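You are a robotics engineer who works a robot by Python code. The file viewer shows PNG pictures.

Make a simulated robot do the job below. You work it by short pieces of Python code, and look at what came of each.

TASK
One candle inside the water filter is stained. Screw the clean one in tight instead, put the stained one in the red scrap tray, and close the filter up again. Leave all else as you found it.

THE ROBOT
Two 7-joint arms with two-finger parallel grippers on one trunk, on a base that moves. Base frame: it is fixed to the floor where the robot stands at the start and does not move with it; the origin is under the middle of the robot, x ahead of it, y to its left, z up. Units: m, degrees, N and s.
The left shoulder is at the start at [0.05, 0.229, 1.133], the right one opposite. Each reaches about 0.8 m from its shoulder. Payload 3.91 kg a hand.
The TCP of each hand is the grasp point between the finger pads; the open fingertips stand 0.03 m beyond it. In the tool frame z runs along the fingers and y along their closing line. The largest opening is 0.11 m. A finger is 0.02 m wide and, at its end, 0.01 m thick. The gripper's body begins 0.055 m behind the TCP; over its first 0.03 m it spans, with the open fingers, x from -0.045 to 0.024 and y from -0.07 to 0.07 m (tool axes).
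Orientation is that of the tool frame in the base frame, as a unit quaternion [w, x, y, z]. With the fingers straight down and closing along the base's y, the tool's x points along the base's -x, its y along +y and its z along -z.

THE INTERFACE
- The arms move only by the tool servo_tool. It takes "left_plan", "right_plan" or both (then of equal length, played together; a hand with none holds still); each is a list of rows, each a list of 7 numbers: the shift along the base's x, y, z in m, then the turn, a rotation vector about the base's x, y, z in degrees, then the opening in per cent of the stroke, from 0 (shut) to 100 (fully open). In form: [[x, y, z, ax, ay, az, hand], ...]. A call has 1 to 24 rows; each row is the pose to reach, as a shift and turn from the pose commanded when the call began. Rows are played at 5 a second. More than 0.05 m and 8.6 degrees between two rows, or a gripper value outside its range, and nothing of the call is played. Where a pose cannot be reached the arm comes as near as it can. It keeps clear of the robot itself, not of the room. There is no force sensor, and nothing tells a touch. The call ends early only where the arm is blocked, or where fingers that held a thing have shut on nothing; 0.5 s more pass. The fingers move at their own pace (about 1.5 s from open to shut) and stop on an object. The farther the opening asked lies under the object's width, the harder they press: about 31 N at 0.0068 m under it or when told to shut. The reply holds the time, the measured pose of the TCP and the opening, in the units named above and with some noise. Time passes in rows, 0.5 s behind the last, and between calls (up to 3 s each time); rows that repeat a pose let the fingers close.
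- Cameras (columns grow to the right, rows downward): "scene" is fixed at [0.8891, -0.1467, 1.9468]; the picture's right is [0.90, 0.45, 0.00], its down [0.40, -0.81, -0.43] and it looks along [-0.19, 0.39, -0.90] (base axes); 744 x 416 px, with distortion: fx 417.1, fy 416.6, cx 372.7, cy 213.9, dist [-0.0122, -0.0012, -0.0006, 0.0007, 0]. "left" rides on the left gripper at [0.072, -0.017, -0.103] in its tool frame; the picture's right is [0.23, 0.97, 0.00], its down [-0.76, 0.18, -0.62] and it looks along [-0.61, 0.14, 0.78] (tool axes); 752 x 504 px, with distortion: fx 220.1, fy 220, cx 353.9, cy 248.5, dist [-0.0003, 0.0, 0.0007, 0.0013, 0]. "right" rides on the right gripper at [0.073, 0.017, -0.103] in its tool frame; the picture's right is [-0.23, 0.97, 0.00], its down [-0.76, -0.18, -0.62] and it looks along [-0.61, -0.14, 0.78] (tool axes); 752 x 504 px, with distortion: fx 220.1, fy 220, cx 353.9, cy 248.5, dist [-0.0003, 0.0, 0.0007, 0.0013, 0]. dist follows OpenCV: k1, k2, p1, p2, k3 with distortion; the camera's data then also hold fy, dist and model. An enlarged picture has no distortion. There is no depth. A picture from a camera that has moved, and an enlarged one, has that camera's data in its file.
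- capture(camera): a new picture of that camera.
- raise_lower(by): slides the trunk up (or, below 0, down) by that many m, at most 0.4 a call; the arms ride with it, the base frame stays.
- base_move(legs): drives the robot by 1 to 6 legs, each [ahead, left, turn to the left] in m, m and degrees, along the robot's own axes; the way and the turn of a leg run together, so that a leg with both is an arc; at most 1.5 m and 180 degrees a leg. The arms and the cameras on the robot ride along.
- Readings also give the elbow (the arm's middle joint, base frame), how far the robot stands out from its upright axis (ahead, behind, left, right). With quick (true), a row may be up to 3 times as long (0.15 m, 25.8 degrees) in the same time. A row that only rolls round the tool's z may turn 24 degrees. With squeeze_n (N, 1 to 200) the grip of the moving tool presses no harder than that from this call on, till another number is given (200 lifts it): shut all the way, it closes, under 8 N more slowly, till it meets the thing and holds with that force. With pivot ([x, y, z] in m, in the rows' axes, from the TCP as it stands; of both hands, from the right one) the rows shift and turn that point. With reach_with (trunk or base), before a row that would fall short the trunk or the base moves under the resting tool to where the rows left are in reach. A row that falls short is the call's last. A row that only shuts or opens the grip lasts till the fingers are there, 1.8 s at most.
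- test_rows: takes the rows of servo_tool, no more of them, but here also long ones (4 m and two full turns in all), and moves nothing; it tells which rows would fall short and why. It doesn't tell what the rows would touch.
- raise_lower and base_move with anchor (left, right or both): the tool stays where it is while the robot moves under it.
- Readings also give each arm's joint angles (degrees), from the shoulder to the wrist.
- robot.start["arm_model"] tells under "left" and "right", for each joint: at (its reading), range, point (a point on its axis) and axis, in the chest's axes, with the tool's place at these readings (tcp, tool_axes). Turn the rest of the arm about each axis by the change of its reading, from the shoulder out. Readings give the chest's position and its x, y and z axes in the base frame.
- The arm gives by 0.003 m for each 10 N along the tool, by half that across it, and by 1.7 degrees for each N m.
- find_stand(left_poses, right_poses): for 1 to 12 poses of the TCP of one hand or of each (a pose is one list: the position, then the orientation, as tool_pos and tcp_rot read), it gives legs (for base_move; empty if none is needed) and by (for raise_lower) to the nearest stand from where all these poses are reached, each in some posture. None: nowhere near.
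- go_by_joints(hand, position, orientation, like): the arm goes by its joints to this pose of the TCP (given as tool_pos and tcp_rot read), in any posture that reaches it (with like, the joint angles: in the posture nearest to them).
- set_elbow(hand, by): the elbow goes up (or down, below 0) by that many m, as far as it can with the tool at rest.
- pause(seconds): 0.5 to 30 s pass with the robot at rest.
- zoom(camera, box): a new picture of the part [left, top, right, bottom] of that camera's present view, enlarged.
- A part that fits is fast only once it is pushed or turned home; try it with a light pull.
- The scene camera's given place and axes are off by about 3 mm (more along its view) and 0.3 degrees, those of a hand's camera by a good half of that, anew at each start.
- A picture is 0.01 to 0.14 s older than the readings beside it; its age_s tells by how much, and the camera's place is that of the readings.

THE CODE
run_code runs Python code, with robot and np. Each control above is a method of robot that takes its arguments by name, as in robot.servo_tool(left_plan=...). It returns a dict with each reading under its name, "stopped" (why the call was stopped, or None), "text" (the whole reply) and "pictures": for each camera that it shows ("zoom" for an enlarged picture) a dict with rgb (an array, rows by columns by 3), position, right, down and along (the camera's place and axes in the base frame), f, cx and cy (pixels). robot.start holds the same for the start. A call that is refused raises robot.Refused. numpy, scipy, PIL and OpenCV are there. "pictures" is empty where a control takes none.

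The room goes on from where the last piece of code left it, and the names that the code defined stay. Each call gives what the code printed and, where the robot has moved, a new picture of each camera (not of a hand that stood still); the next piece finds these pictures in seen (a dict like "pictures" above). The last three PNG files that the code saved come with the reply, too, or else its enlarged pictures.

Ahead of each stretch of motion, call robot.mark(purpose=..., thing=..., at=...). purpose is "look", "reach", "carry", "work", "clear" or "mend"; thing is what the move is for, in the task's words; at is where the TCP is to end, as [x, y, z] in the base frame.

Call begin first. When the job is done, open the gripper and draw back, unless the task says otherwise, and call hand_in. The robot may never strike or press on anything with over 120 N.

Request:
begin()

```text
The code runs in /workdir/runs/start0.
clock: 0.0
left_tool_pos: [0.4596, 0.3646, 1.3428]
left_tcp_rot: [0.001, 0.001, 1.0, 0.001]
left_finger_gap: 0.1099
left_joint angles: [147.5, -1.0, 132.1, 39.6, 26.8, 115.2, 149.3]
left_elbow: [0.2269, 0.2385, 1.3847]
right_tool_pos: [0.4071, -0.0887, 1.2453]
right_tcp_rot: [0.001, 0.001, 1.0, 0.0]
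right_finger_gap: 0.11
right_joint angles: [125.6, 23.0, -83.0, 81.4, -58.3, 113.7, -112.7]
right_elbow: [0.2886, -0.3301, 1.3058]
trunk travel left (down, up): [-0.353, 0.15]
robot x, y, heading: [-0.001, -0.0012, -0.3]
stands out: [0.506, 0.295, 0.435, 0.397]
chest position: [0.0001, 0.001, 1.1324]
chest axes: [[1.0, 0.0, 0.0], [0.0, 1.0, 0.0], [0.0, 0.0, 1.0]]
at 0 s; pictures: scene, right, left
```

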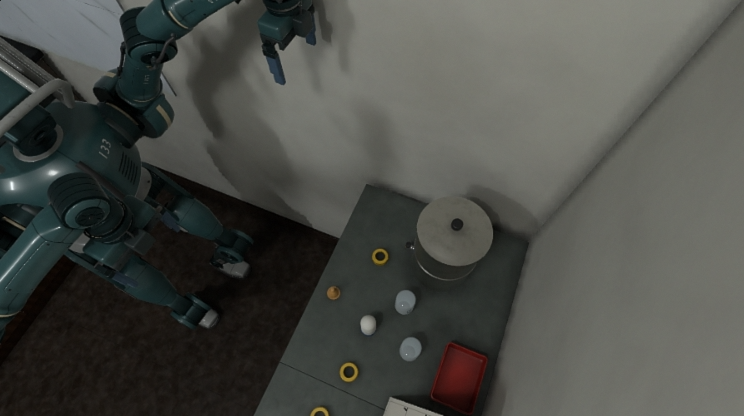

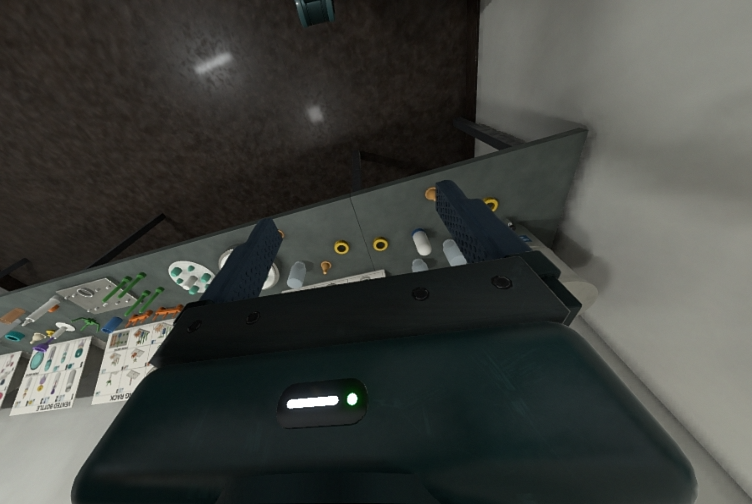

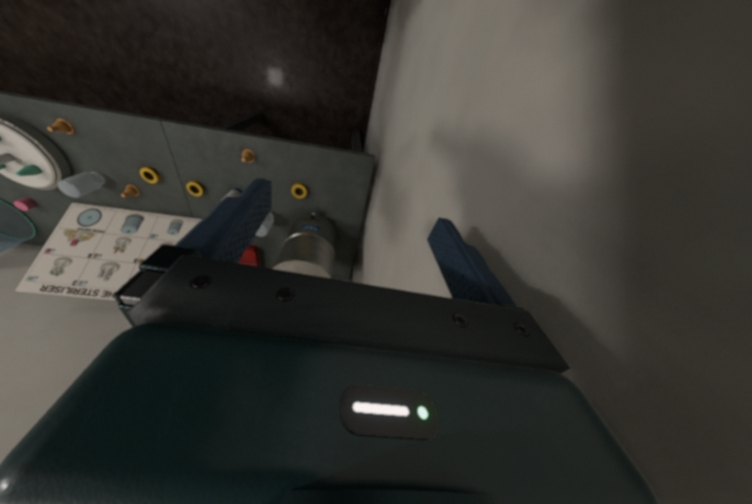

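```python
print(robot.start.keys())
print(robot.start["arm_model"])
for k,v in robot.start["pictures"].items():
    print(k,{a:b for a,b in v.items() if a!='rgb'})
z1=robot.zoom(camera="scene",box=[390,180,520,295])
z2=robot.zoom(camera="scene",box=[310,270,440,390])
z3=robot.zoom(camera="scene",box=[290,170,560,416])
print(z1['text'])
for k,v in z1["pictures"].items():
    print(k,{a:b for a,b in v.items() if a!='rgb'},v['rgb'].shape)
```

```text
dict_keys(['stopped', 'text', 'clock', 'left_tool_pos', 'left_tcp_rot', 'left_finger_gap', 'left_joint angles', 'left_elbow', 'right_tool_pos', 'right_tcp_rot', 'right_finger_gap', 'right_joint angles', 'right_elbow', 'trunk travel left (down, up)', 'robot x, y, heading', 'stands out', 'chest position', 'chest axes', 'pictures', 'arm_model'])
{'left': {'at': [147.54, -1.03, 132.12, 39.6, 26.8, 115.16, 149.34], 'range': [[-66.0, 170.0], [-23.0, 147.0], [-147.0, 147.0], [2.0, 144.0], [-164.0, 164.0], [-115.0, 115.0], [-172.0, 172.0]], 'point': [[0.05, 0.1646, 0.0], [0.05, 0.229, 0.0], [0.0999, 0.2273, 0.0785], [0.2278, 0.2383, 0.2546], [0.3006, 0.2707, 0.3118], [0.4594, 0.3643, 0.399], [0.4595, 0.3644, 0.344]], 'axis': [[0.0, -1.0, 0.0], [-0.8438, 0.0, 0.5367], [-0.5366, 0.0179, -0.8437], [-0.6195, 0.6705, 0.4082], [-0.7787, -0.459, -0.4277], [-0.5081, 0.8613, 0.0008], [-0.0021, -0.0021, 1.0]], 'slides': [False, False, False, False, False, False, False], 'tcp': [0.4598, 0.3647, 0.209], 'tool_axes': [[-1.0, 0.0022, -0.0021], [0.0022, 1.0, 0.0021], [0.0021, 0.0021, -1.0]]}, 'right': {'at': [125.61, 23.03, -82.98, 81.38, -58.33, 113.67, -112.67], 'range': [[-66.0, 170.0], [-23.0, 147.0], [-147.0, 147.0], [2.0, 144.0], [-164.0, 164.0], [-115.0, 115.0], [-172.0, 172.0]], 'point': [[0.05, -0.1646, 0.0], [0.05, -0.229, 0.0], [0.1196, -0.2654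, 0.0498], [0.2868, -0.332, 0.1726], [0.3349, -0.2614, 0.2208], [0.4071, -0.0892, 0.3029], [0.4071, -0.0892, 0.2479]], 'axis': [[0.0, -1.0, 0.0], [0.5822, 0.0, -0.813], [0.7482, -0.3913, 0.5358], [-0.6168, -0.1125, 0.7791], [0.354, 0.8444, 0.4022], [-0.9222, 0.3867, -0.0003], [0.0005, 0.0005, -1.0]], 'slides': [False, False, False, False, False, False, False], 'tcp': [0.4072, -0.0891, 0.1129], 'tool_axes': [[-1.0, 0.0015, -0.0005], [0.0015, 1.0, 0.0005], [0.0005, 0.0005, -1.0]]}}
scene {'position': array([ 0.8891, -0.1467,  1.9468]), 'right': array([0.8951, 0.4458, 0.    ]), 'down': array([ 0.4021, -0.8073, -0.4319]), 'along': array([-0.1926,  0.3866, -0.9019]), 'f': 417.1, 'cx': 372.7, 'cy': 213.9, 'fy': 416.6, 'dist': array([-0.0122, -0.0012, -0.0006,  0.0007,  0.    ]), 'model': 'radial', 'age_s': 0.042}
right {'position': array([ 0.3332, -0.0716,  1.3486]), 'right': array([0.2274, 0.9738, 0.0022]), 'down': array([ 0.7603, -0.179 ,  0.6243]), 'along': array([ 0.6084, -0.1403, -0.7811]), 'f': 220.1, 'cx': 353.9, 'cy': 248.5, 'fy': 220.0, 'dist': array([-0.0003,  0.    ,  0.0007,  0.0013,  0.    ]), 'model': 'radial', 'age_s': 0.037}
left {'position': array([0.3879, 0.3482, 1.4455]), 'right': array([-2.250e-01,  9.743e-01,  2.000e-04]), 'down': array([0.7598, 0.1753, 0.6261]), 'along': array([ 0.61  ,  0.141 , -0.7797]), 'f': 220.1, 'cx': 353.9, 'cy': 248.5, 'fy': 220.0, 'dist': array([-0.0003,  0.    ,  0.0007,  0.0013,  0.    ]), 'model': 'radial', 'age_s': 0.027}
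3.62 times; it has an f, cx and cy of its own
zoom {'position': array([ 0.8891, -0.1467,  1.9468]), 'right': array([0.8951, 0.4458, 0.    ]), 'down': array([ 0.4021, -0.8073, -0.4319]), 'along': array([-0.1926,  0.3866, -0.9019]), 'f': 1508.0, 'cx': 74.1, 'cy': 122.6, 'age_s': 0.042} (417, 744, 3)
at 0 s; pictures: 002_zoom.png, 003_zoom.png, 004_zoom.png
```

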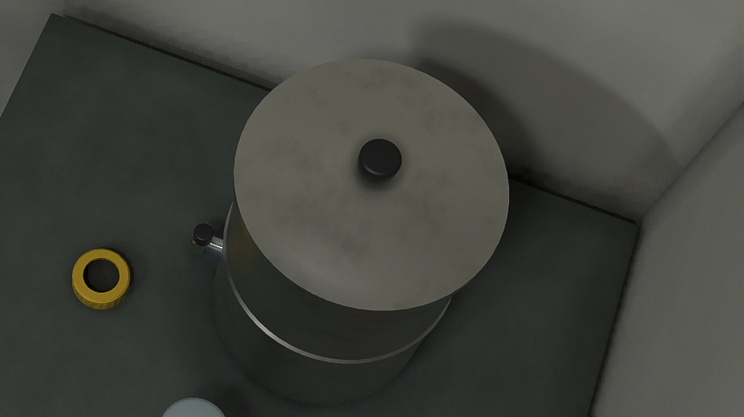

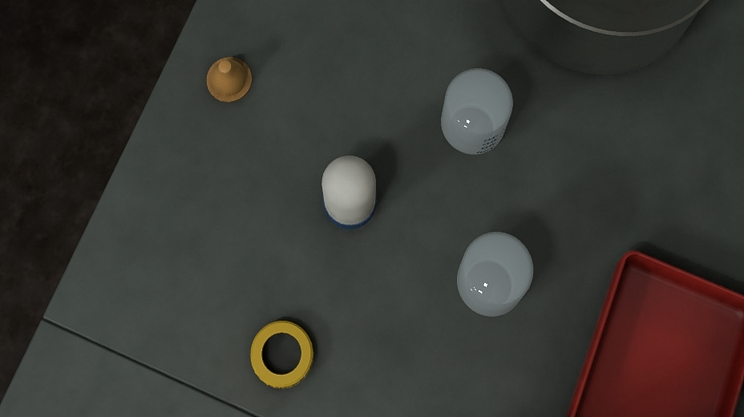

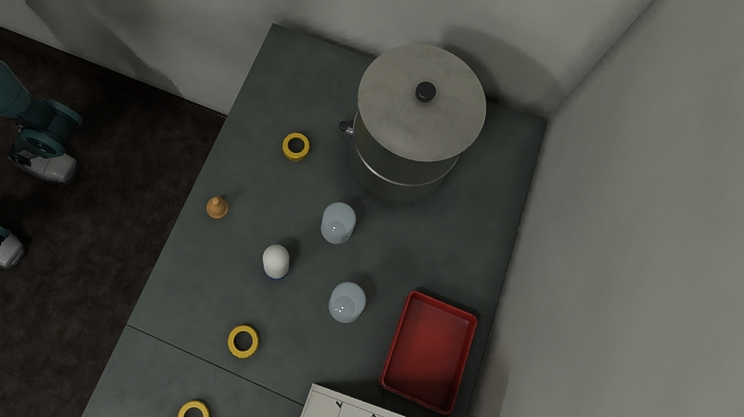

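```python
from PIL import Image, ImageDraw
import cv2
from scipy.spatial.transform import Rotation as Rot
Z={'s1':z1['pictures']['zoom'],'s2':z2['pictures']['zoom'],'s3':z3['pictures']['zoom']}
for k in ['scene','left','right']: Z[k+'0']=robot.start['pictures'][k]
def zm(name,cam,box):
    r=robot.zoom(camera=cam,box=box); Z[name]=r['pictures']['zoom']; print(name,r['text']); return Z[name]
zm('r1','right',[390,160,610,320])
zm('l1','left',[200,135,380,290])
zm('r2','right',[340,100,640,300]);
```

```text
r1 3.15 times; it has an f, cx and cy of its own
l1 3.24 times; it has an f, cx and cy of its own
r2 2.51 times; it has an f, cx and cy of its own
at 0 s; pictures: 005_zoom.png, 006_zoom.png, 007_zoom.png
```

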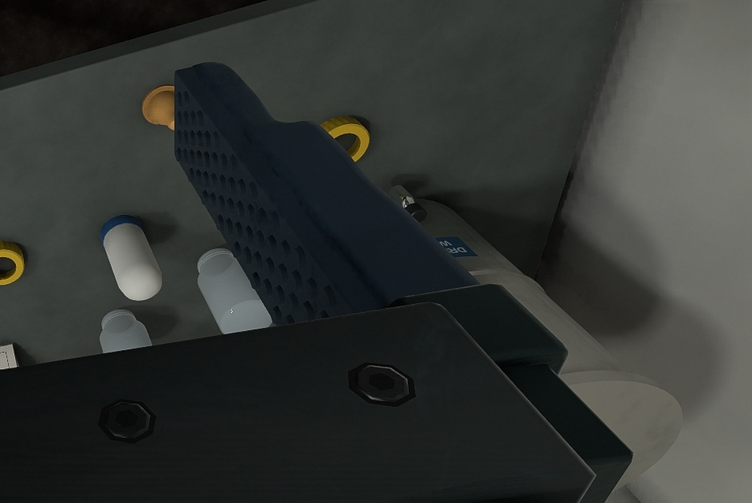

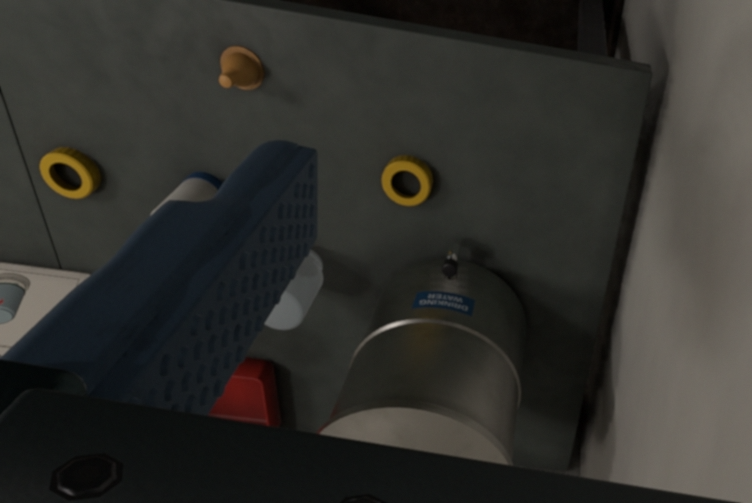

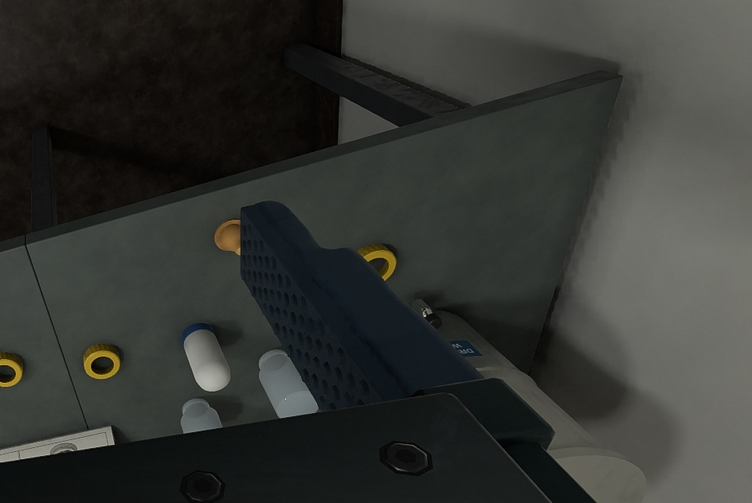

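```python
def ray(p,u,v):
    x=(u-p['cx'])/p['f']; y=(v-p['cy'])/p.get('fy',p['f'])
    if 'dist' in p:
        K=np.array([[p['f'],0,p['cx']],[0,p.get('fy',p['f']),p['cy']],[0,0,1]])
        x,y=cv2.undistortPoints(np.array([[[u,v]]],float),K,np.array(p['dist'],float))[0,0]
    d=np.array(p['along'])+x*np.array(p['right'])+y*np.array(p['down'])
    return np.array(p['position'],float),d/np.linalg.norm(d)
def tri(*obs):
    A=np.zeros((3,3));b=np.zeros(3);rs=[]
    for p,u,v in obs:
        if isinstance(p,str): p=Z[p]
        o,d=ray(p,u,v);M=np.eye(3)-np.outer(d,d);A+=M;b+=M@o;rs.append((o,M))
    X=np.linalg.solve(A,b)
    return X.round(4),[round(float(np.linalg.norm(M@(X-o))),4) for o,M in rs]
def onz(p,u,v,z):
    if isinstance(p,str): p=Z[p]
    o,d=ray(p,u,v);return (o+d*(z-o[2])/d[2]).round(4)
def proj(p,X):
    if isinstance(p,str): p=Z[p]
    X=np.atleast_2d(X)-np.array(p['position'])
    c=np.stack([X@p['right'],X@p['down'],X@p['along']],1)
    x=c[:,0]/c[:,2];y=c[:,1]/c[:,2]
    if 'dist' in p:
        k1,k2,p1,p2,k3=p['dist'];r2=x*x+y*y;s=1+k1*r2+k2*r2**2+k3*r2**3
        x,y=x*s+2*p1*x*y+p2*(r2+2*x*x),y*s+p1*(r2+2*y*y)+2*p2*x*y
    return np.stack([x*p['f']+p['cx'],y*p.get('fy',p['f'])+p['cy']],1)
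print('corner',tri(('s1',53,14),('l1',651,71),('r2',622,76)))
print('ring1',tri(('s1',101,275),('l1',406,184)))
print('ring2',tri(('s2',281,353),('l1',66,175),('r2',102,364)))
print('teat tip',tri(('s2',224,67),('l1',225,81)))
print('seam',tri(('s2',43,319),('r2',25,243)))
print('tap',tri(('s1',203,233),('l1',450,270),('r1',416,211)))
print('candle dome',tri(('s2',349,182),('r1',141,279)))
print('candle base',tri(('s2',349,203),('r1',120,231)))
```

```text
corner (array([0.5679, 0.4543, 0.7544]), [0.0007, 0.0003, 0.0008])
ring1 (array([0.7211, 0.2422, 0.7745]), [0.0011, 0.0011])
ring2 (array([ 0.7882, -0.0868,  0.7717]), [0.0003, 0.0014, 0.0015])
teat tip (array([0.6477, 0.0843, 0.7992]), [0.001, 0.001])
seam (array([ 0.6068, -0.147 ,  0.7494]), [0.0004, 0.0004])
tap (array([0.7843, 0.2993, 0.81  ]), [0.0011, 0.0038, 0.0031])
candle dome (array([0.7827, 0.0416, 0.8345]), [0.001, 0.001])
candle base (array([0.7825, 0.0402, 0.7541]), [0.001, 0.001])
at 0 s; pictures: none, as the robot has not moved
```

```python
from scipy.optimize import least_squares
def fitcircle(obs,x0,fix=None):
    def res(x):
        r=[]
        for p,u,v in obs:
            if isinstance(p,str): p=Z[p]
            o,d=ray(p,u,v);X=o+d*(x[2]-o[2])/d[2]
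            r.append(np.hypot(*(X[:2]-x[:2]))-x[3])
        if fix:
            for i,val in fix.items(): r.append(100*(x[i]-val))
        return r
    s=least_squares(res,x0);return s.x.round(4),np.round(s.fun,4)
obs=[('s1',235,171),('s1',509,196),('s1',364,59),('s1',386,310),('s1',275,86),('s1',280,268),('r1',683,416),('r1',620,371),('r1',640,480),('l1',400,409),('l1',500,452),('l1',322,433)]
print(fitcircle(obs,[0.9,0.3,1.05,0.1]))
zt=0.752
for n,(u,v) in dict(corner1=(273,24),corner2=(547,120),tray1=(414,291),tray2=(478,317),tray3=(451,414),tray4=(381,383),b1=(339,219),b2=(347,298),back=(476,416),front=(83,416),sheet=(313,384)).items():
    print(n,onz('s3',u,v,zt),onz('s3',u,v,zt+0.03))
def ortho(p,z,x0,x1,y0,y1,res=0.001):
    if isinstance(p,str): p=Z[p]
    xs=np.arange(x1,x0,-res);ys=np.arange(y1,y0,-res)
    X,Y=np.meshgrid(xs,ys,indexing='ij')
    uv=proj(p,np.stack([X.ravel(),Y.ravel(),np.full(X.size,z)],1)).astype(np.float32)
    im=cv2.remap(p['rgb'],uv[:,0].reshape(X.shape),uv[:,1].reshape(X.shape),cv2.INTER_LINEAR)
    im=np.ascontiguousarray(im)
    g=0.1 if res>=0.0007 else 0.02
    for x in np.arange(np.ceil(x0/g)*g,x1,g):
        r=int(round((x1-x)/res));im[r:r+1,::4]=(255,255,0);cv2.putText(im,'%.2f'%x,(2,r-2),0,0.4,(255,255,0))
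    for y in np.arange(np.ceil(y0/g)*g,y1,g):
        c=int(round((y1-y)/res));im[::4,c:c+1]=(255,255,0);cv2.putText(im,'%.2f'%y,(c+2,12),0,0.4,(255,255,0))
    return im
Image.fromarray(ortho('s3',zt,0.5,1.2,-0.25,0.55)).save('o.png')
Image.fromarray(ortho('scene0',0,-0.6,1.0,-0.6,0.8,0.002)).save('o2.png')
```

```text
(array([0.8882, 0.3069, 1.0124, 0.0927]), array([-0.    , -0.0012, -0.0023,  0.001 ,  0.0001, -0.    , -0.0016,
        0.0095,  0.0036, -0.0041, -0.0032, -0.0017]))
corner1 [0.5676 0.4531 0.752 ] [0.5757 0.438  0.782 ]
corner2 [1.1071 0.4967 0.752 ] [1.1017 0.4805 0.782 ]
tray1 [1.0024 0.1071 0.752 ] [0.9995 0.1007 0.782 ]
tray2 [1.1103 0.1154 0.752 ] [1.1047 0.1089 0.782 ]
tray3 [ 1.1211 -0.037   0.752 ] [ 1.1153 -0.0397  0.782 ]
tray4 [ 1.0081 -0.0447  0.752 ] [ 1.0051 -0.0472  0.782 ]
b1 [0.8425 0.1608 0.752 ] [0.8437 0.1531 0.782 ]
b2 [0.9084 0.0479 0.752 ] [0.9079 0.043  0.782 ]
back [ 1.1563 -0.0225  0.752 ] [ 1.1496 -0.0256  0.782 ]
front [ 0.6182 -0.2905  0.752 ] [ 0.625  -0.2869  0.782 ]
sheet [ 0.9139 -0.0932  0.752 ] [ 0.9133 -0.0945  0.782 ]
at 0 s; pictures: o.png, o2.png
```

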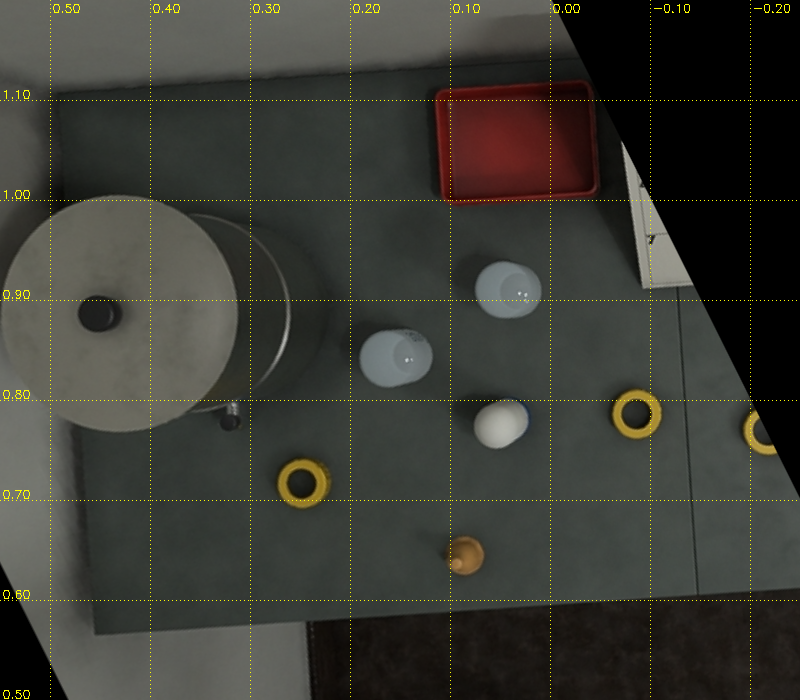

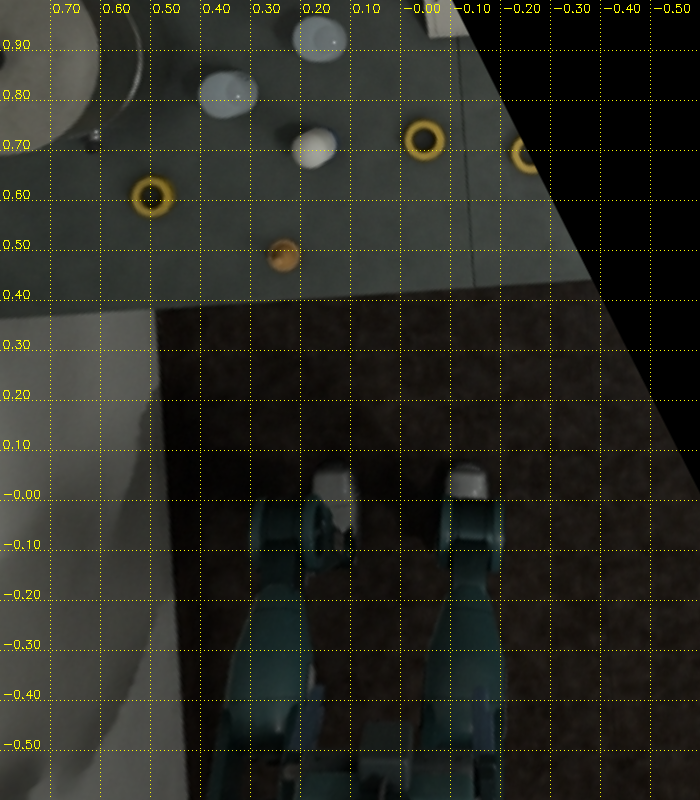

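```python
zm('s4','scene',[0,100,280,340])
zm('s5','scene',[425,200,490,250])
zm('r3','right',[395,215,450,265])
print(onz('s1',380,158,1.04),onz('s1',380,158,1.05))
q=[0,0,1,0]
for args in [dict(right_poses=[[0.888,0.307,0.96]+q,[0.888,0.307,1.12]+q,[0.783,0.04,0.82]+q,[1.05,0.03,0.83]+q]),
             dict(left_poses=[[0.888,0.307,1.05]+q,[0.888,0.307,1.10]+q],right_poses=[[0.888,0.307,0.96]+q,[0.888,0.307,1.12]+q,[0.783,0.04,0.82]+q,[1.05,0.03,0.83]+q]),
             dict(left_poses=[[0.888,0.307,0.96]+q,[0.888,0.307,1.12]+q,[0.783,0.04,0.82]+q,[1.05,0.03,0.83]+q]),
             dict(left_poses=[[0.888,0.307,1.05]+q,[0.888,0.307,1.10]+q],right_poses=[[0.888,0.307,0.96]+q,[0.888,0.307,1.12]+q,[0.783,0.04,0.82]+q])]:
    try:
        r=robot.find_stand(**args);print(r['text'])
    except Exception as e: print(e)
```

```text
s4 1.71 times; it has an f, cx and cy of its own
s5 8.32 times; it has an f, cx and cy of its own
r3 10.06 times; it has an f, cx and cy of its own
[0.8875 0.3087 1.04  ] [0.8875 0.3037 1.05  ]
legs: [[0.3, 0.075, 0.0], [0.0, 0.0, 60.0]]
by: 0.0
legs: None
by: None
legs: [[0.375, 0.0, 0.0], [0.0, 0.0, -30.0]]
by: -0.1
legs: None
by: None
at 0 s; pictures: scene, 008_zoom.png, 009_zoom.png, 010_zoom.png
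```

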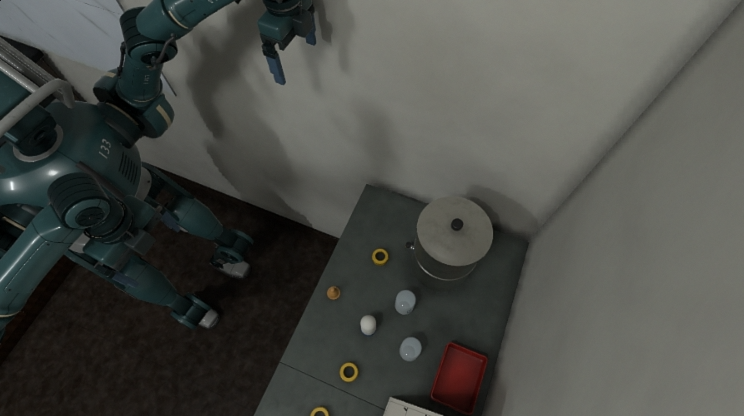

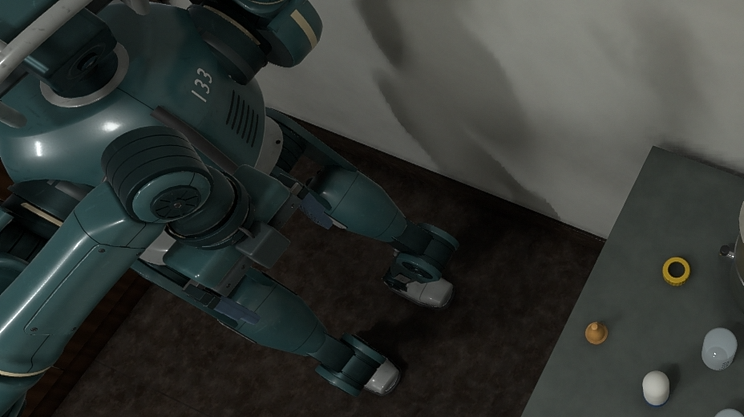

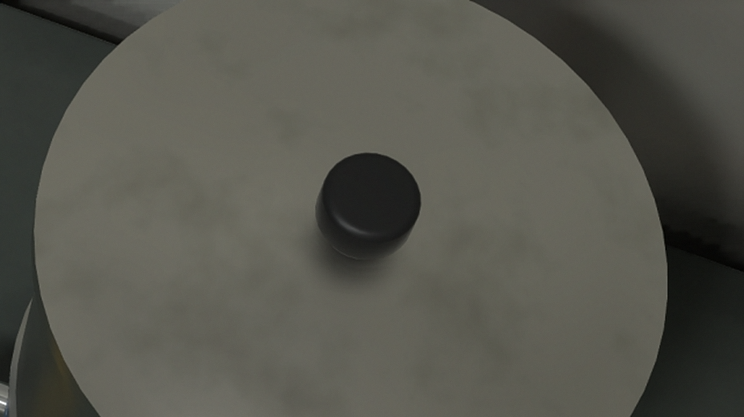

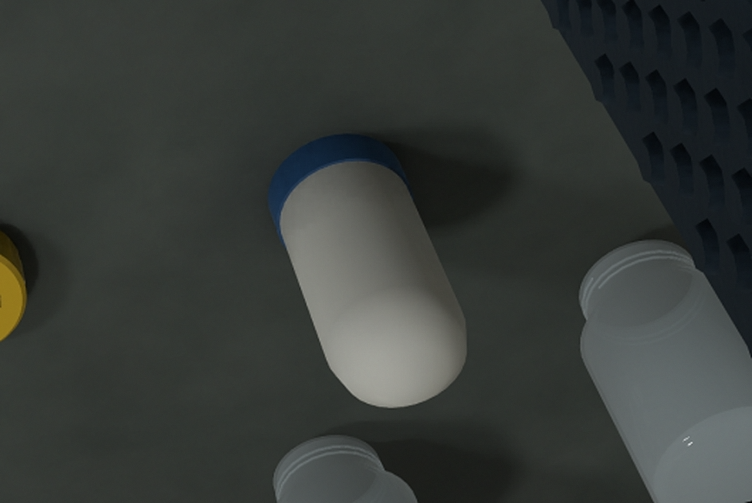

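```python
def ony(p,u,v,y):
    if isinstance(p,str): p=Z[p]
    o,d=ray(p,u,v);return (o+d*(y-o[1])/d[1]).round(4)
print('chest',ony('s4',201,85,0),ony('s4',243,115,0),ony('s4',275,150,0))
print('dome',tri(('s2',349,182),('r3',395,340)))
X=np.array([0.7827,0.0416,0.8345])
print('candle r',27*np.dot(X-Z['s2']['position'],Z['s2']['along'])/Z['s2']['f'])
print('knob', onz('s5',372,197,1.04), 50*np.dot(np.array([0.888,0.307,1.04])-Z['s5']['position'],Z['s5']['along'])/Z['s5']['f'])
# wall/floor lines
for u,v in [(140,161),(338,238)]: print('wall foot',onz('scene0',u,v,0))
print(onz('right0',480,2,0),onz('right0',476,115,0),onz('left0',390,5,0),onz('left0',366,140,0))
AM=robot.start['arm_model']
def fk(hand,q):
    m=AM[hand];R=np.eye(3);t=np.zeros(3);pts=[]
    for i in range(7):
        p=np.array(m['point'][i]);a=np.array(m['axis'][i]);a/=np.linalg.norm(a)
        pts.append(R@p+t)
        Ri=Rot.from_rotvec(a*np.radians(q[i]-m['at'][i])).as_matrix()
        t=R@(p-Ri@p)+t;R=R@Ri
    return R@np.array(m['tcp'])+t,R@np.array(m['tool_axes']).T,np.array(pts)
for h in ['left','right']:
    for q4 in [2,10,20,30,40]:
        q=np.array(AM[h]['at']);q[3]=q4
        p,R,pts=fk(h,q);print(h,q4,np.linalg.norm(pts[5]-pts[1]).round(4))
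    print(fk(h,[0,0,0,0,0,0,0]))
```

```text
chest [0.3437 0.     1.4025] [0.3713 0.     1.371 ] [0.3644 0.     1.2981]
dome (array([0.7827, 0.0409, 0.8347]), [0.0002, 0.0002])
candle r 0.02055743721269357
knob [0.888  0.3091 1.04  ] 0.014321932935443878
wall foot [-0.8254  0.4037 -0.    ]
wall foot [0.377  0.4892 0.    ]
[0.2285 0.4903 0.    ] [0.6506 0.519  0.    ] [0.1237 0.4511 0.    ] [0.6834 0.4912 0.    ]
left 2 0.6106
left 10 0.6111
left 20 0.6077
left 30 0.5995
left 40 0.5869
(array([ 0.05018762,  0.22907137, -0.79997921]), array([[-1.00000460e+00,  1.96968966e-04,  9.62891328e-05],
       [ 1.92577399e-04,  1.00000459e+00,  1.87108796e-04],
       [-1.00873100e-04,  1.82507820e-04, -1.00000439e+00]]), array([[ 0.05      ,  0.1646    ,  0.        ],
       [ 0.05      ,  0.229     ,  0.        ],
       [ 0.05002785,  0.22897235, -0.09303305],
       [ 0.07007993,  0.22895567, -0.31003198],
       [ 0.05008402,  0.22898871, -0.40606115],
       [ 0.05013164,  0.22901382, -0.60997838],
       [ 0.05015816,  0.22902958, -0.66497856]]))
right 2 0.6106
right 10 0.6111
right 20 0.6077
right 30 0.5996
right 40 0.5869
(array([ 0.04993634, -0.2290779 , -0.79995482]), array([[-1.00000123e+00,  1.84545335e-04,  1.33825774e-05],
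       [ 1.84292280e-04,  1.00000121e+00, -2.15142825e-04],
       [-1.41722399e-05, -2.15890566e-04, -1.00000023e+00]]), array([[ 0.05      , -0.1646    ,  0.        ],
       [ 0.05      , -0.229     ,  0.        ],
       [ 0.04996133, -0.22901831, -0.09300085],
       [ 0.06998597, -0.22908238, -0.30995764],
       [ 0.04995871, -0.22903527, -0.40597908],
       [ 0.04986534, -0.22905484, -0.60995477],
       [ 0.04990207, -0.2290814 , -0.66495475]]))
at 0 s; pictures: none, as the robot has not moved
```

```python
def draw(p,curves,name):
    if isinstance(p,str): p=Z[p]
    im=np.ascontiguousarray(p['rgb'].copy())
    im=np.clip(255*(im/255.)**0.7,0,255).astype(np.uint8)
    for c,col in curves:
        uv=proj(p,np.array(c));cv2.polylines(im,[np.round(uv*16).astype(np.int32)],False,col,1,cv2.LINE_AA,4)
    Image.fromarray(im).save(name)
def circ(c,r,n=60): 
    a=np.linspace(0,2*np.pi,n);return np.array(c)+r*np.stack([np.cos(a),np.sin(a),0*a],1)
draw('s4',[(circ([0,0,1.13],0.15),(255,0,0)),(circ([0,0,0.95],0.15),(0,255,0)),(circ([0,0,0.75],0.15),(0,128,255)),([[0.05,0.229,1.133],[0.05,-0.229,1.133]],(255,255,0)),([[0,0,0],[0,0,1.4]],(255,255,255))],'a.png')
```

```text
at 0 s; pictures: a.png
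```

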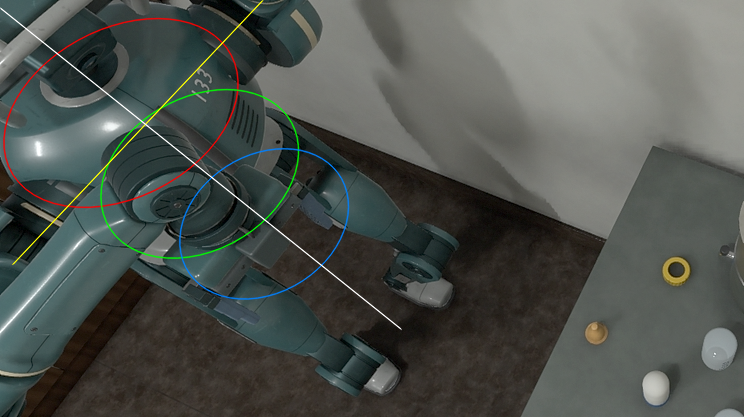

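```python
r=robot.test_rows(left_plan=[[0,-0.05,-0.38,0,0,0,80]]);print({k:v for k,v in r.items() if k!='pictures'})
def R2q(R):
    x,y,z,w=Rot.from_matrix(R).as_quat();return [float(w),float(x),float(y),float(z)]
def q2R(q): return Rot.from_quat([q[1],q[2],q[3],q[0]]).as_matrix()
RD=np.diag([-1.,1,-1])
def Rz(a): return Rot.from_euler('z',a,degrees=True).as_matrix()
def Ry(a): return Rot.from_euler('y',a,degrees=True).as_matrix()
def ori(head,tilt=0,roll=0): return Rz(head)@Ry(-tilt)@RD@Rz(-roll)
print(ori(45,50).round(2))
C=[[0.888,0.307,0.96]+q2 for q2 in [[0,0,1,0]]]+[[0.888,0.307,1.12,0,0,1,0],[0.783,0.04,0.82,0,0,1,0]]
for args in [dict(left_poses=C+[[1.045,0.05,0.83,0,0,1,0]],right_poses=[[0.888,0.307,1.04]+R2q(ori(50,55))]),
             dict(left_poses=C,right_poses=[[0.888,0.307,1.04]+R2q(ori(50,55))]),
             dict(left_poses=C+[[1.045,0.05,0.83]+R2q(ori(-15,35))],right_poses=[[0.888,0.307,1.04]+R2q(ori(50,55))]),
             dict(right_poses=C+[[1.045,0.05,0.83,0,0,1,0]],left_poses=[[0.888,0.307,1.04]+R2q(ori(0,45))]),
             dict(right_poses=[[1.06,-0.279,0.94,0,0,1,0]],left_poses=[[1.06,0.179,0.94,0,0,1,0]]),
             dict(right_poses=[[1.02,-0.279,0.94,0,0,1,0]],left_poses=[[1.02,0.179,0.94,0,0,1,0]])]:
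    try:
        r=robot.find_stand(**args);print(r['text'].replace('\n',' '))
    except Exception as e: print(e)
```

```text
{'stopped': None, 'text': 'every row is in reach', 'every row is in reach': ''}
[[-0.45 -0.71  0.54]
 [-0.45  0.71  0.54]
 [-0.77  0.   -0.64]]
legs: None by: None
legs: [[0.375, 0.075, 0.0]] by: 0.0
legs: [[0.375, 0.075, 0.0]] by: -0.1
legs: None by: None
legs: None by: None
legs: None by: None
at 0 s; pictures: scene
```

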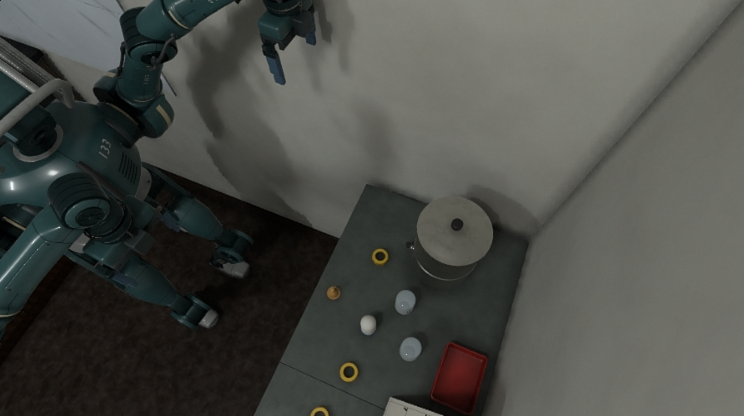

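```python
S=None
def show(r,hands=('left','right')):
    global S
    S=r
    print('t',r.get('clock'),'stopped',r['stopped'],'base',r.get('robot x, y, heading'),'chest',r.get('chest position'))
    for h in hands:
        print(' ',h,r[h+'_tool_pos'],r[h+'_tcp_rot'],'gap',r[h+'_finger_gap'],'q',r[h+'_joint angles'],'elbow',r[h+'_elbow'])
robot.mark(purpose="reach",thing="water filter",at=[0.87,0.325,1.343])
r=robot.base_move(legs=[[0.41,-0.04,0]]);show(r);print(r['text'])
```

```text
t 7.1 stopped stopped in leg 1: the robot was blocked (the scanner: something stands in the base's way); the commanded pose is now the measured one base [0.3858, -0.0367, 0.2] chest [0.3852, -0.0367, 1.1335]
  left [0.8459, 0.3262, 1.3425] [0.001, 0.001, 1.0, 0.001] gap 0.1099 q [147.5, -1.0, 132.1, 39.6, 26.8, 115.2, 149.3] elbow [0.6131, 0.1993, 1.3879]
  right [0.7931, -0.127, 1.245] [0.001, 0.001, 1.0, 0.0] gap 0.11 q [125.6, 23.0, -83.0, 81.4, -58.3, 113.7, -112.7] elbow [0.6737, -0.3702, 1.3022]
clock: 7.1
left_tool_pos: [0.8459, 0.3262, 1.3425]
left_tcp_rot: [0.001, 0.001, 1.0, 0.001]
left_finger_gap: 0.1099
left_joint angles: [147.5, -1.0, 132.1, 39.6, 26.8, 115.2, 149.3]
left_elbow: [0.6131, 0.1993, 1.3879]
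right_tool_pos: [0.7931, -0.127, 1.245]
right_tcp_rot: [0.001, 0.001, 1.0, 0.0]
right_finger_gap: 0.11
right_joint angles: [125.6, 23.0, -83.0, 81.4, -58.3, 113.7, -112.7]
right_elbow: [0.6737, -0.3702, 1.3022]
trunk travel left (down, up): [-0.353, 0.15]
robot x, y, heading: [0.3858, -0.0367, 0.2]
stands out: [0.506, 0.295, 0.435, 0.397]
chest position: [0.3852, -0.0367, 1.1335]
chest axes: [[1.0, 0.0, 0.0], [0.0, 1.0, 0.0], [0.0, 0.0, 1.0]]
stopped in leg 1: the robot was blocked (the scanner: something stands in the base's way); the commanded pose is now the measured one
at 7 s; pictures: scene, right, left
```

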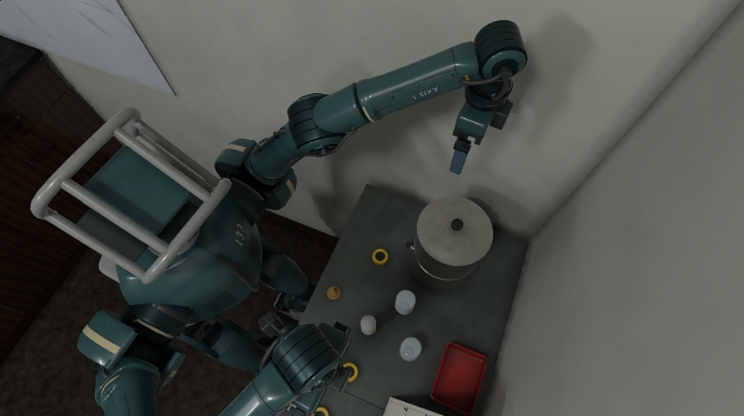

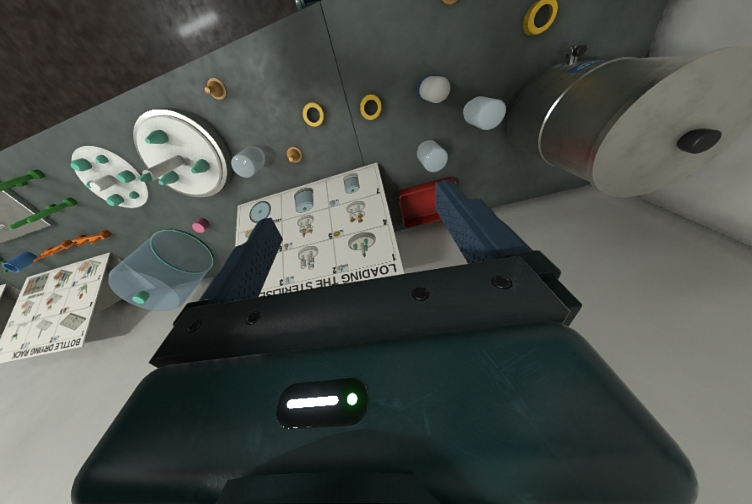

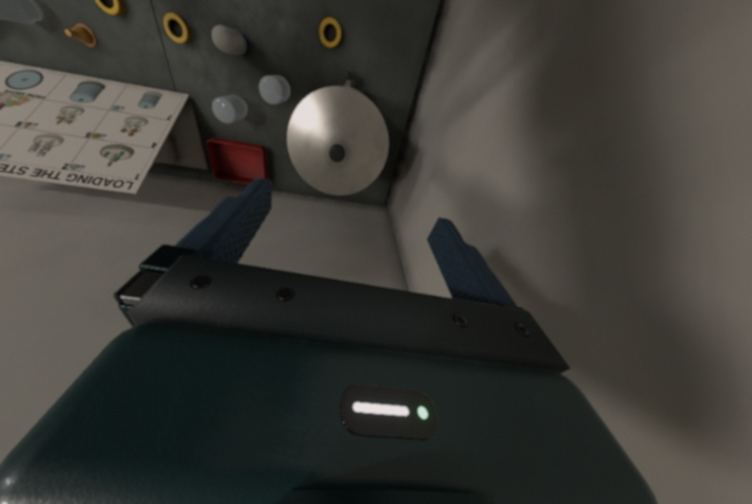

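```python
for k in seen: Z[k+'1']=seen[k]
zm('r4','right',[560,30,752,210])
zm('l2','left',[275,75,400,205])
zm('r5','right',[660,110,740,170]);
```

```text
r4 2.79 times; it has an f, cx and cy of its own
l2 3.86 times; it has an f, cx and cy of its own
r5 8.38 times; it has an f, cx and cy of its own
at 7 s; pictures: 026_zoom.png, 027_zoom.png, 028_zoom.png
```

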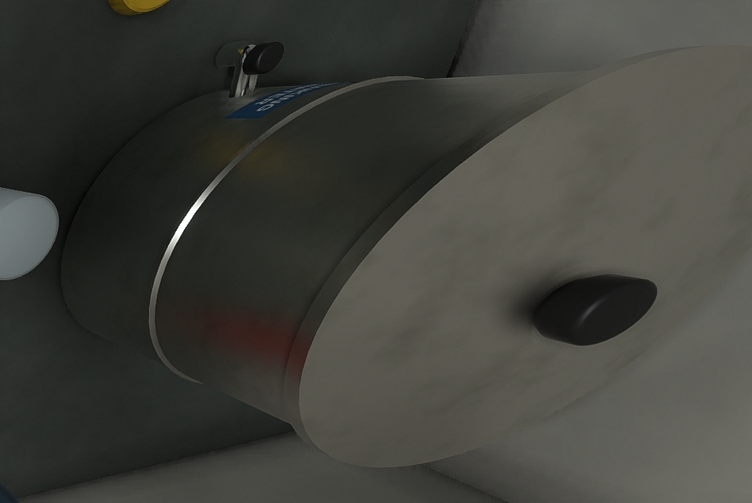

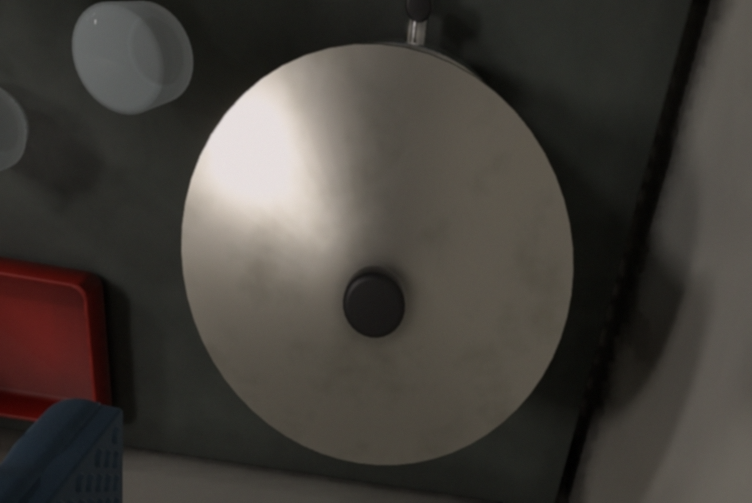

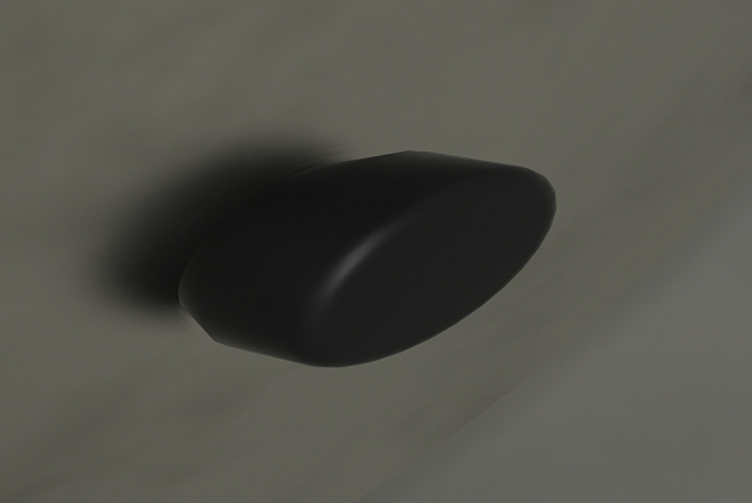

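```python
zm('l3','left',[130,70,300,200])
zm('r6','right',[360,60,530,280])
zm('r7','right',[400,60,520,180]);
```

```text
l3 3.84 times; it has an f, cx and cy of its own
r6 2.28 times; it has an f, cx and cy of its own
r7 4.18 times; it has an f, cx and cy of its own
at 7 s; pictures: 029_zoom.png, 030_zoom.png, 031_zoom.png
```

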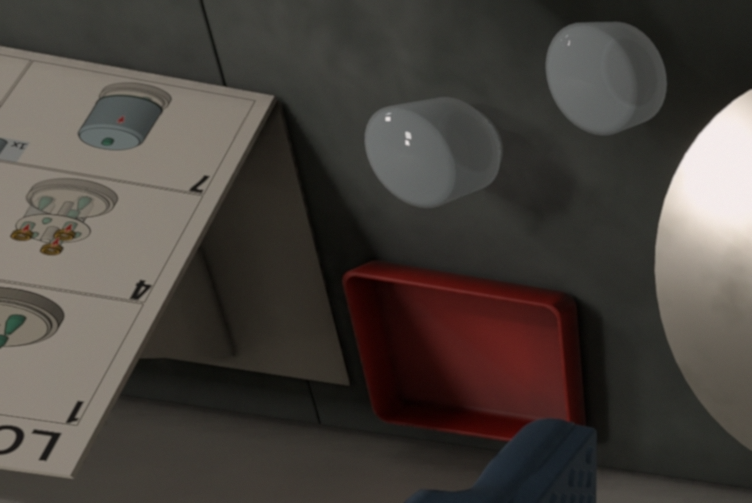

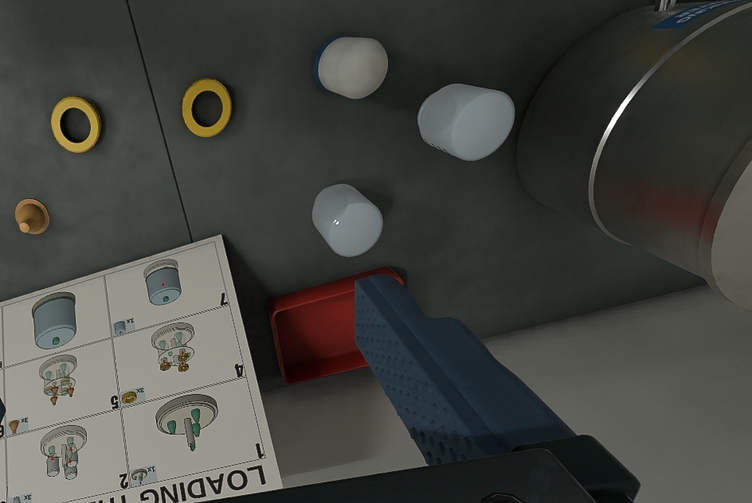

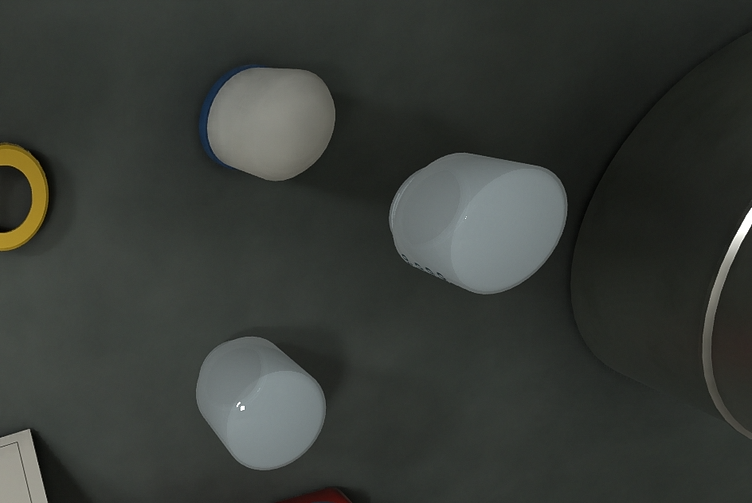

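```python
print('knob top',tri(('s5',372,195),('l2',374,307),('r5',440,264)))
obs=[('s1',235,171),('s1',509,196),('s1',364,59),('s1',386,310),('l2',181,245),('l2',574,265),('l2',370,44),('l2',388,465),('r4',299,400),('r4',385,467),('r4',400,222),('r4',560,98)]
print('lid',fitcircle(obs,[0.9,0.3,1.05,0.1]))
obs=[('s1',350,361),('s1',260,325),('s1',430,332),('r4',153,310),('r4',190,218),('r4',290,117),('r4',170,367)]
print('seam',fitcircle(obs,[0.9,0.3,0.9,0.1]))
print('b1 top',tri(('r7',509,230),('l3',592,78),('s2',479,102)))
print('b2 top',tri(('r7',275,419),('l3',411,156),('s2',497,268)))
print('board top',tri(('l3',72,476),('right1',399,268)),'board foot',tri(('l3',275,97),('r6',222,235),('s3',313,384)))
print('tray near right',tri(('l3',343,273),('r6',269,307),('s3',380,384)))
print('tray far right',tri(('l3',378,422),('r6',286,385),('s3',452,415)))
print('tray near left',tri(('l3',563,304),('s3',414,290)))
print('dome',tri(('s2',349,182),('r3',395,340),('r7',288,124)))
print('corner wall',tri(('s3',547,120),('left1',388,207)))
c=np.array([0.888,0.307])
draw('r4',[(circ([*c,1.012],0.093),(255,0,0)),(circ([*c,1.05],0.0143),(0,255,0)),(circ([*c,1.03],0.0143),(0,255,0))],'a.png')
```

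```text
knob top (array([0.8873, 0.3073, 1.0458]), [0.0007, 0.0011, 0.0007])
lid (array([0.8875, 0.3071, 1.0097, 0.0928]), array([-0.0009, -0.0001, -0.0013,  0.0004,  0.    ,  0.0018,  0.0019,
       -0.0012,  0.0011,  0.0002, -0.0012, -0.0009]))
seam (array([0.8883, 0.3083, 0.88  , 0.0899]), array([-0.0003,  0.0002,  0.0002,  0.0004, -0.0002, -0.    , -0.0002]))
b1 top (array([0.8444, 0.1387, 0.8446]), [0.0009, 0.0023, 0.0019])
b2 top (array([0.9079, 0.0319, 0.8439]), [0.0006, 0.0018, 0.0013])
board top (array([ 1.0654, -0.0912,  1.0064]), [0.0045, 0.0045]) board foot (array([ 0.9126, -0.0927,  0.756 ]), [0.0019, 0.0012, 0.0014])
tray near right (array([ 1.0032, -0.051 ,  0.7849]), [0.0025, 0.0031, 0.0017])
tray far right (array([ 1.1141, -0.042 ,  0.7896]), [0.0012, 0.0009, 0.0018])
tray near left (array([0.9958, 0.1006, 0.7823]), [0.0034, 0.0034])
dome (array([0.7819, 0.0408, 0.8353]), [0.001, 0.0004, 0.0012])
corner wall (array([1.1154, 0.5169, 0.7217]), [0.0042, 0.0042])
at 7 s; pictures: a.png
```

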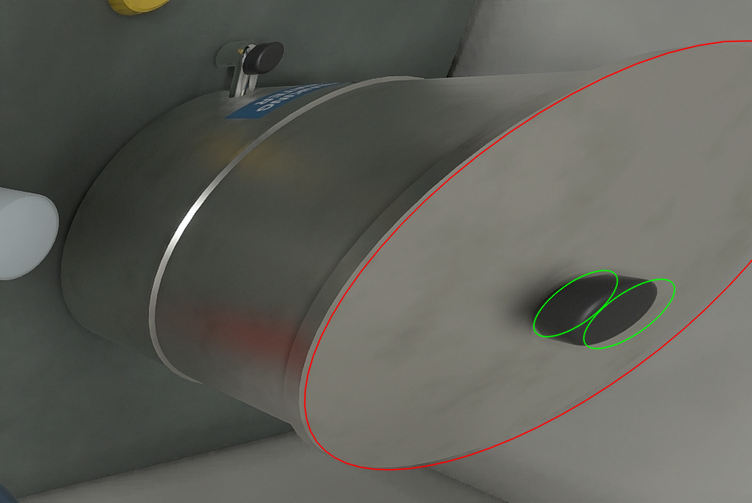

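```python
zm('s6','scene',[410,15,560,185])
def toolpts(h,pts,r=None):
    r=r or S
    return np.array(r[h+'_tool_pos'])+np.array(pts)@q2R(r[h+'_tcp_rot']).T
draw('s6',[(toolpts('left',[[0,0,0.03],[0,0,0],[0,0,-0.103],[0.072,-0.017,-0.103]]),(255,0,0)),(toolpts('left',[[-0.045,-0.07,-0.055],[0.024,-0.07,-0.055],[0.024,0.07,-0.055],[-0.045,0.07,-0.055],[-0.045,-0.07,-0.055]]),(0,255,0))],'a.png')
zm('s7','scene',[230,300,380,416])
draw('s7',[(toolpts('right',[[0,0,0.03],[0,0,0],[0,0,-0.103],[0.073,0.017,-0.103]]),(255,0,0))],'b.png')
```

```text
s6 2.44 times; it has an f, cx and cy of its own
s7 3.56 times; it has an f, cx and cy of its own
at 7 s; pictures: a.png, b.png
```

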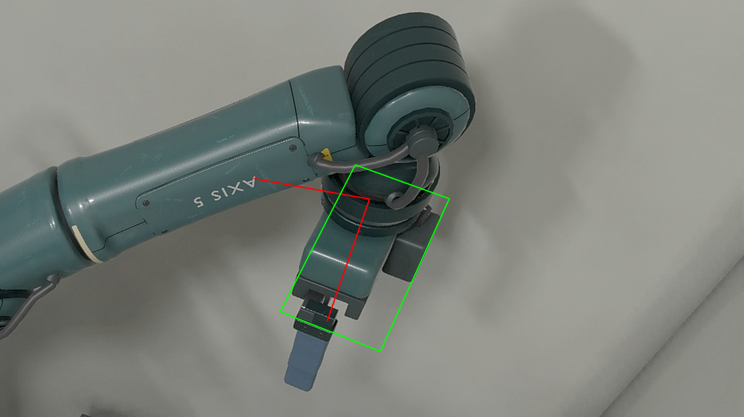

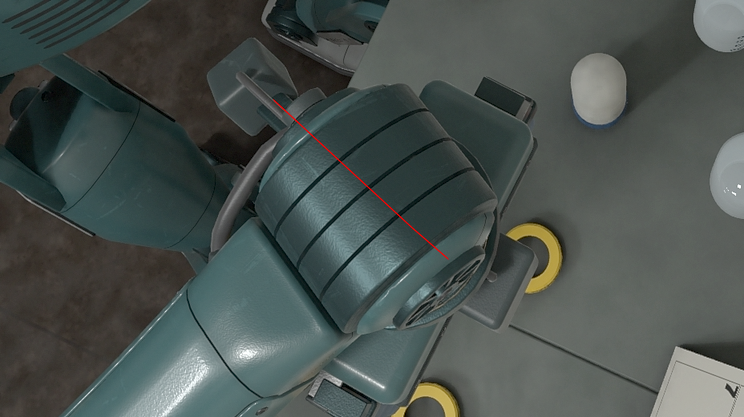

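```python
from scipy.spatial.transform import Slerp
def pose(h,r=None):
    r=r or S
    return np.array(r[h+'_tool_pos'],float),q2R(r[h+'_tcp_rot'])
CMD={h:[*pose(h),100.] for h in ['left','right']}
def path(h,wps,v=0.15,w=32,smooth=0.6):
    """wps: list of (pos,R,open[,speed]); returns absolute rows at 5 Hz with rounded corners"""
    P=[CMD[h][0]];Rs=[CMD[h][1]];G=[CMD[h][2]];T=[0.]
    for wp in wps:
        p,R,g=wp[:3];vv=wp[3] if len(wp)>3 else v
        p=P[-1] if p is None else np.array(p,float);R=Rs[-1] if R is None else R;g=G[-1] if g is None else g
        ang=np.degrees(Rot.from_matrix(R@Rs[-1].T).magnitude())
        T.append(T[-1]+max(np.linalg.norm(p-P[-1])/vv,ang/w,0.05));P.append(p);Rs.append(R);G.append(g)
    T=np.array(T);P=np.array(P);sl=Slerp(T,Rot.from_matrix(np.array(Rs)))
    n=int(np.ceil((T[-1]+smooth)/0.2-1e-6));out=[]
    for i in range(1,n+1):
        t=(T[-1]+smooth)*i/n;ts=np.clip(np.linspace(t-smooth,t,21),0,T[-1])
        out.append((np.array([np.interp(ts,T,P[:,k]).mean() for k in range(3)]),sl(ts).mean().as_matrix(),float(np.interp(ts,T,G).mean())))
    return out
def rel(h,rows):
    p0,R0,_=CMD[h];out=[];prev=np.zeros(3)
    for p,R,g in rows:
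        rv=Rot.from_matrix(R@R0.T).as_rotvec();a=np.linalg.norm(rv)
        if a>1e-6:
            c=[rv/a*(a+2*np.pi*k) for k in (-1,0,1)];rv=min(c,key=lambda x:np.linalg.norm(x-prev))
        prev=rv
        out.append([*map(float,p-p0),*map(float,np.degrees(rv)),float(np.clip(g,0,100))])
    return out
def test(**plans):
    a={h+'_plan':rel(h,rows)[::-1][::int(np.ceil(len(rows)/24))][::-1] for h,rows in plans.items()}
    t=robot.test_rows(**a)['text'];print('test:',t);return t.startswith('every row')
def play(left=None,right=None,quiet=False,**kw):
    plans={h:list(x) for h,x in (('left',left),('right',right)) if x}
    n=max(map(len,plans.values()))
    for h in plans: plans[h]+= [plans[h][-1]]*(n-len(plans[h]))
    for i in range(0,n,24):
        r=robot.servo_tool(**{h+'_plan':rel(h,x[i:i+24]) for h,x in plans.items()},**kw)
        for h,x in plans.items(): CMD[h]=list(x[i:i+24][-1])
        show(r,plans.keys())
        extra=[l for l in r['text'].split('\n') if not l.startswith(('clock','left_','right_','trunk','robot x','stands','chest'))]
        if extra: print(extra)
        if r['stopped']:
            for h in plans: CMD[h][0],CMD[h][1]=pose(h)
            break
    return r
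KN=np.array([0.8875,0.3072,1.039])
RL=ori(52,60);zl=RL[:,2]
GL=KN-0.016*zl
print(GL)
rows=path('right',[(GL-0.06*zl+[0,0,0.005],RL,58)],v=0.18)
print(len(rows))
ok=test(right=rows+[(GL,RL,58),(GL+[0,0,0.06],RL,58)])
if ok:
    robot.mark(purpose="reach",thing="lid of the water filter",at=GL.tolist())
    play(right=rows)
```

```text
[0.87896914 0.296281   1.047     ]
16
test: every row is in reach
t 10.9 stopped None base [0.3858, -0.0367, 0.2] chest [0.3852, -0.0367, 1.1339]
  right [0.8463, 0.2533, 1.0822] [0.449, -0.382, 0.777, 0.22] gap 0.063 q [107.7, -14.3, -99.7, 77.3, -123.5, 39.5, -113.6] elbow [0.7198, -0.1704, 1.2213]
["right joints allow a turn about the tool's z of: [320.0, -70.0]"]
at 11 s; pictures: scene, right
```

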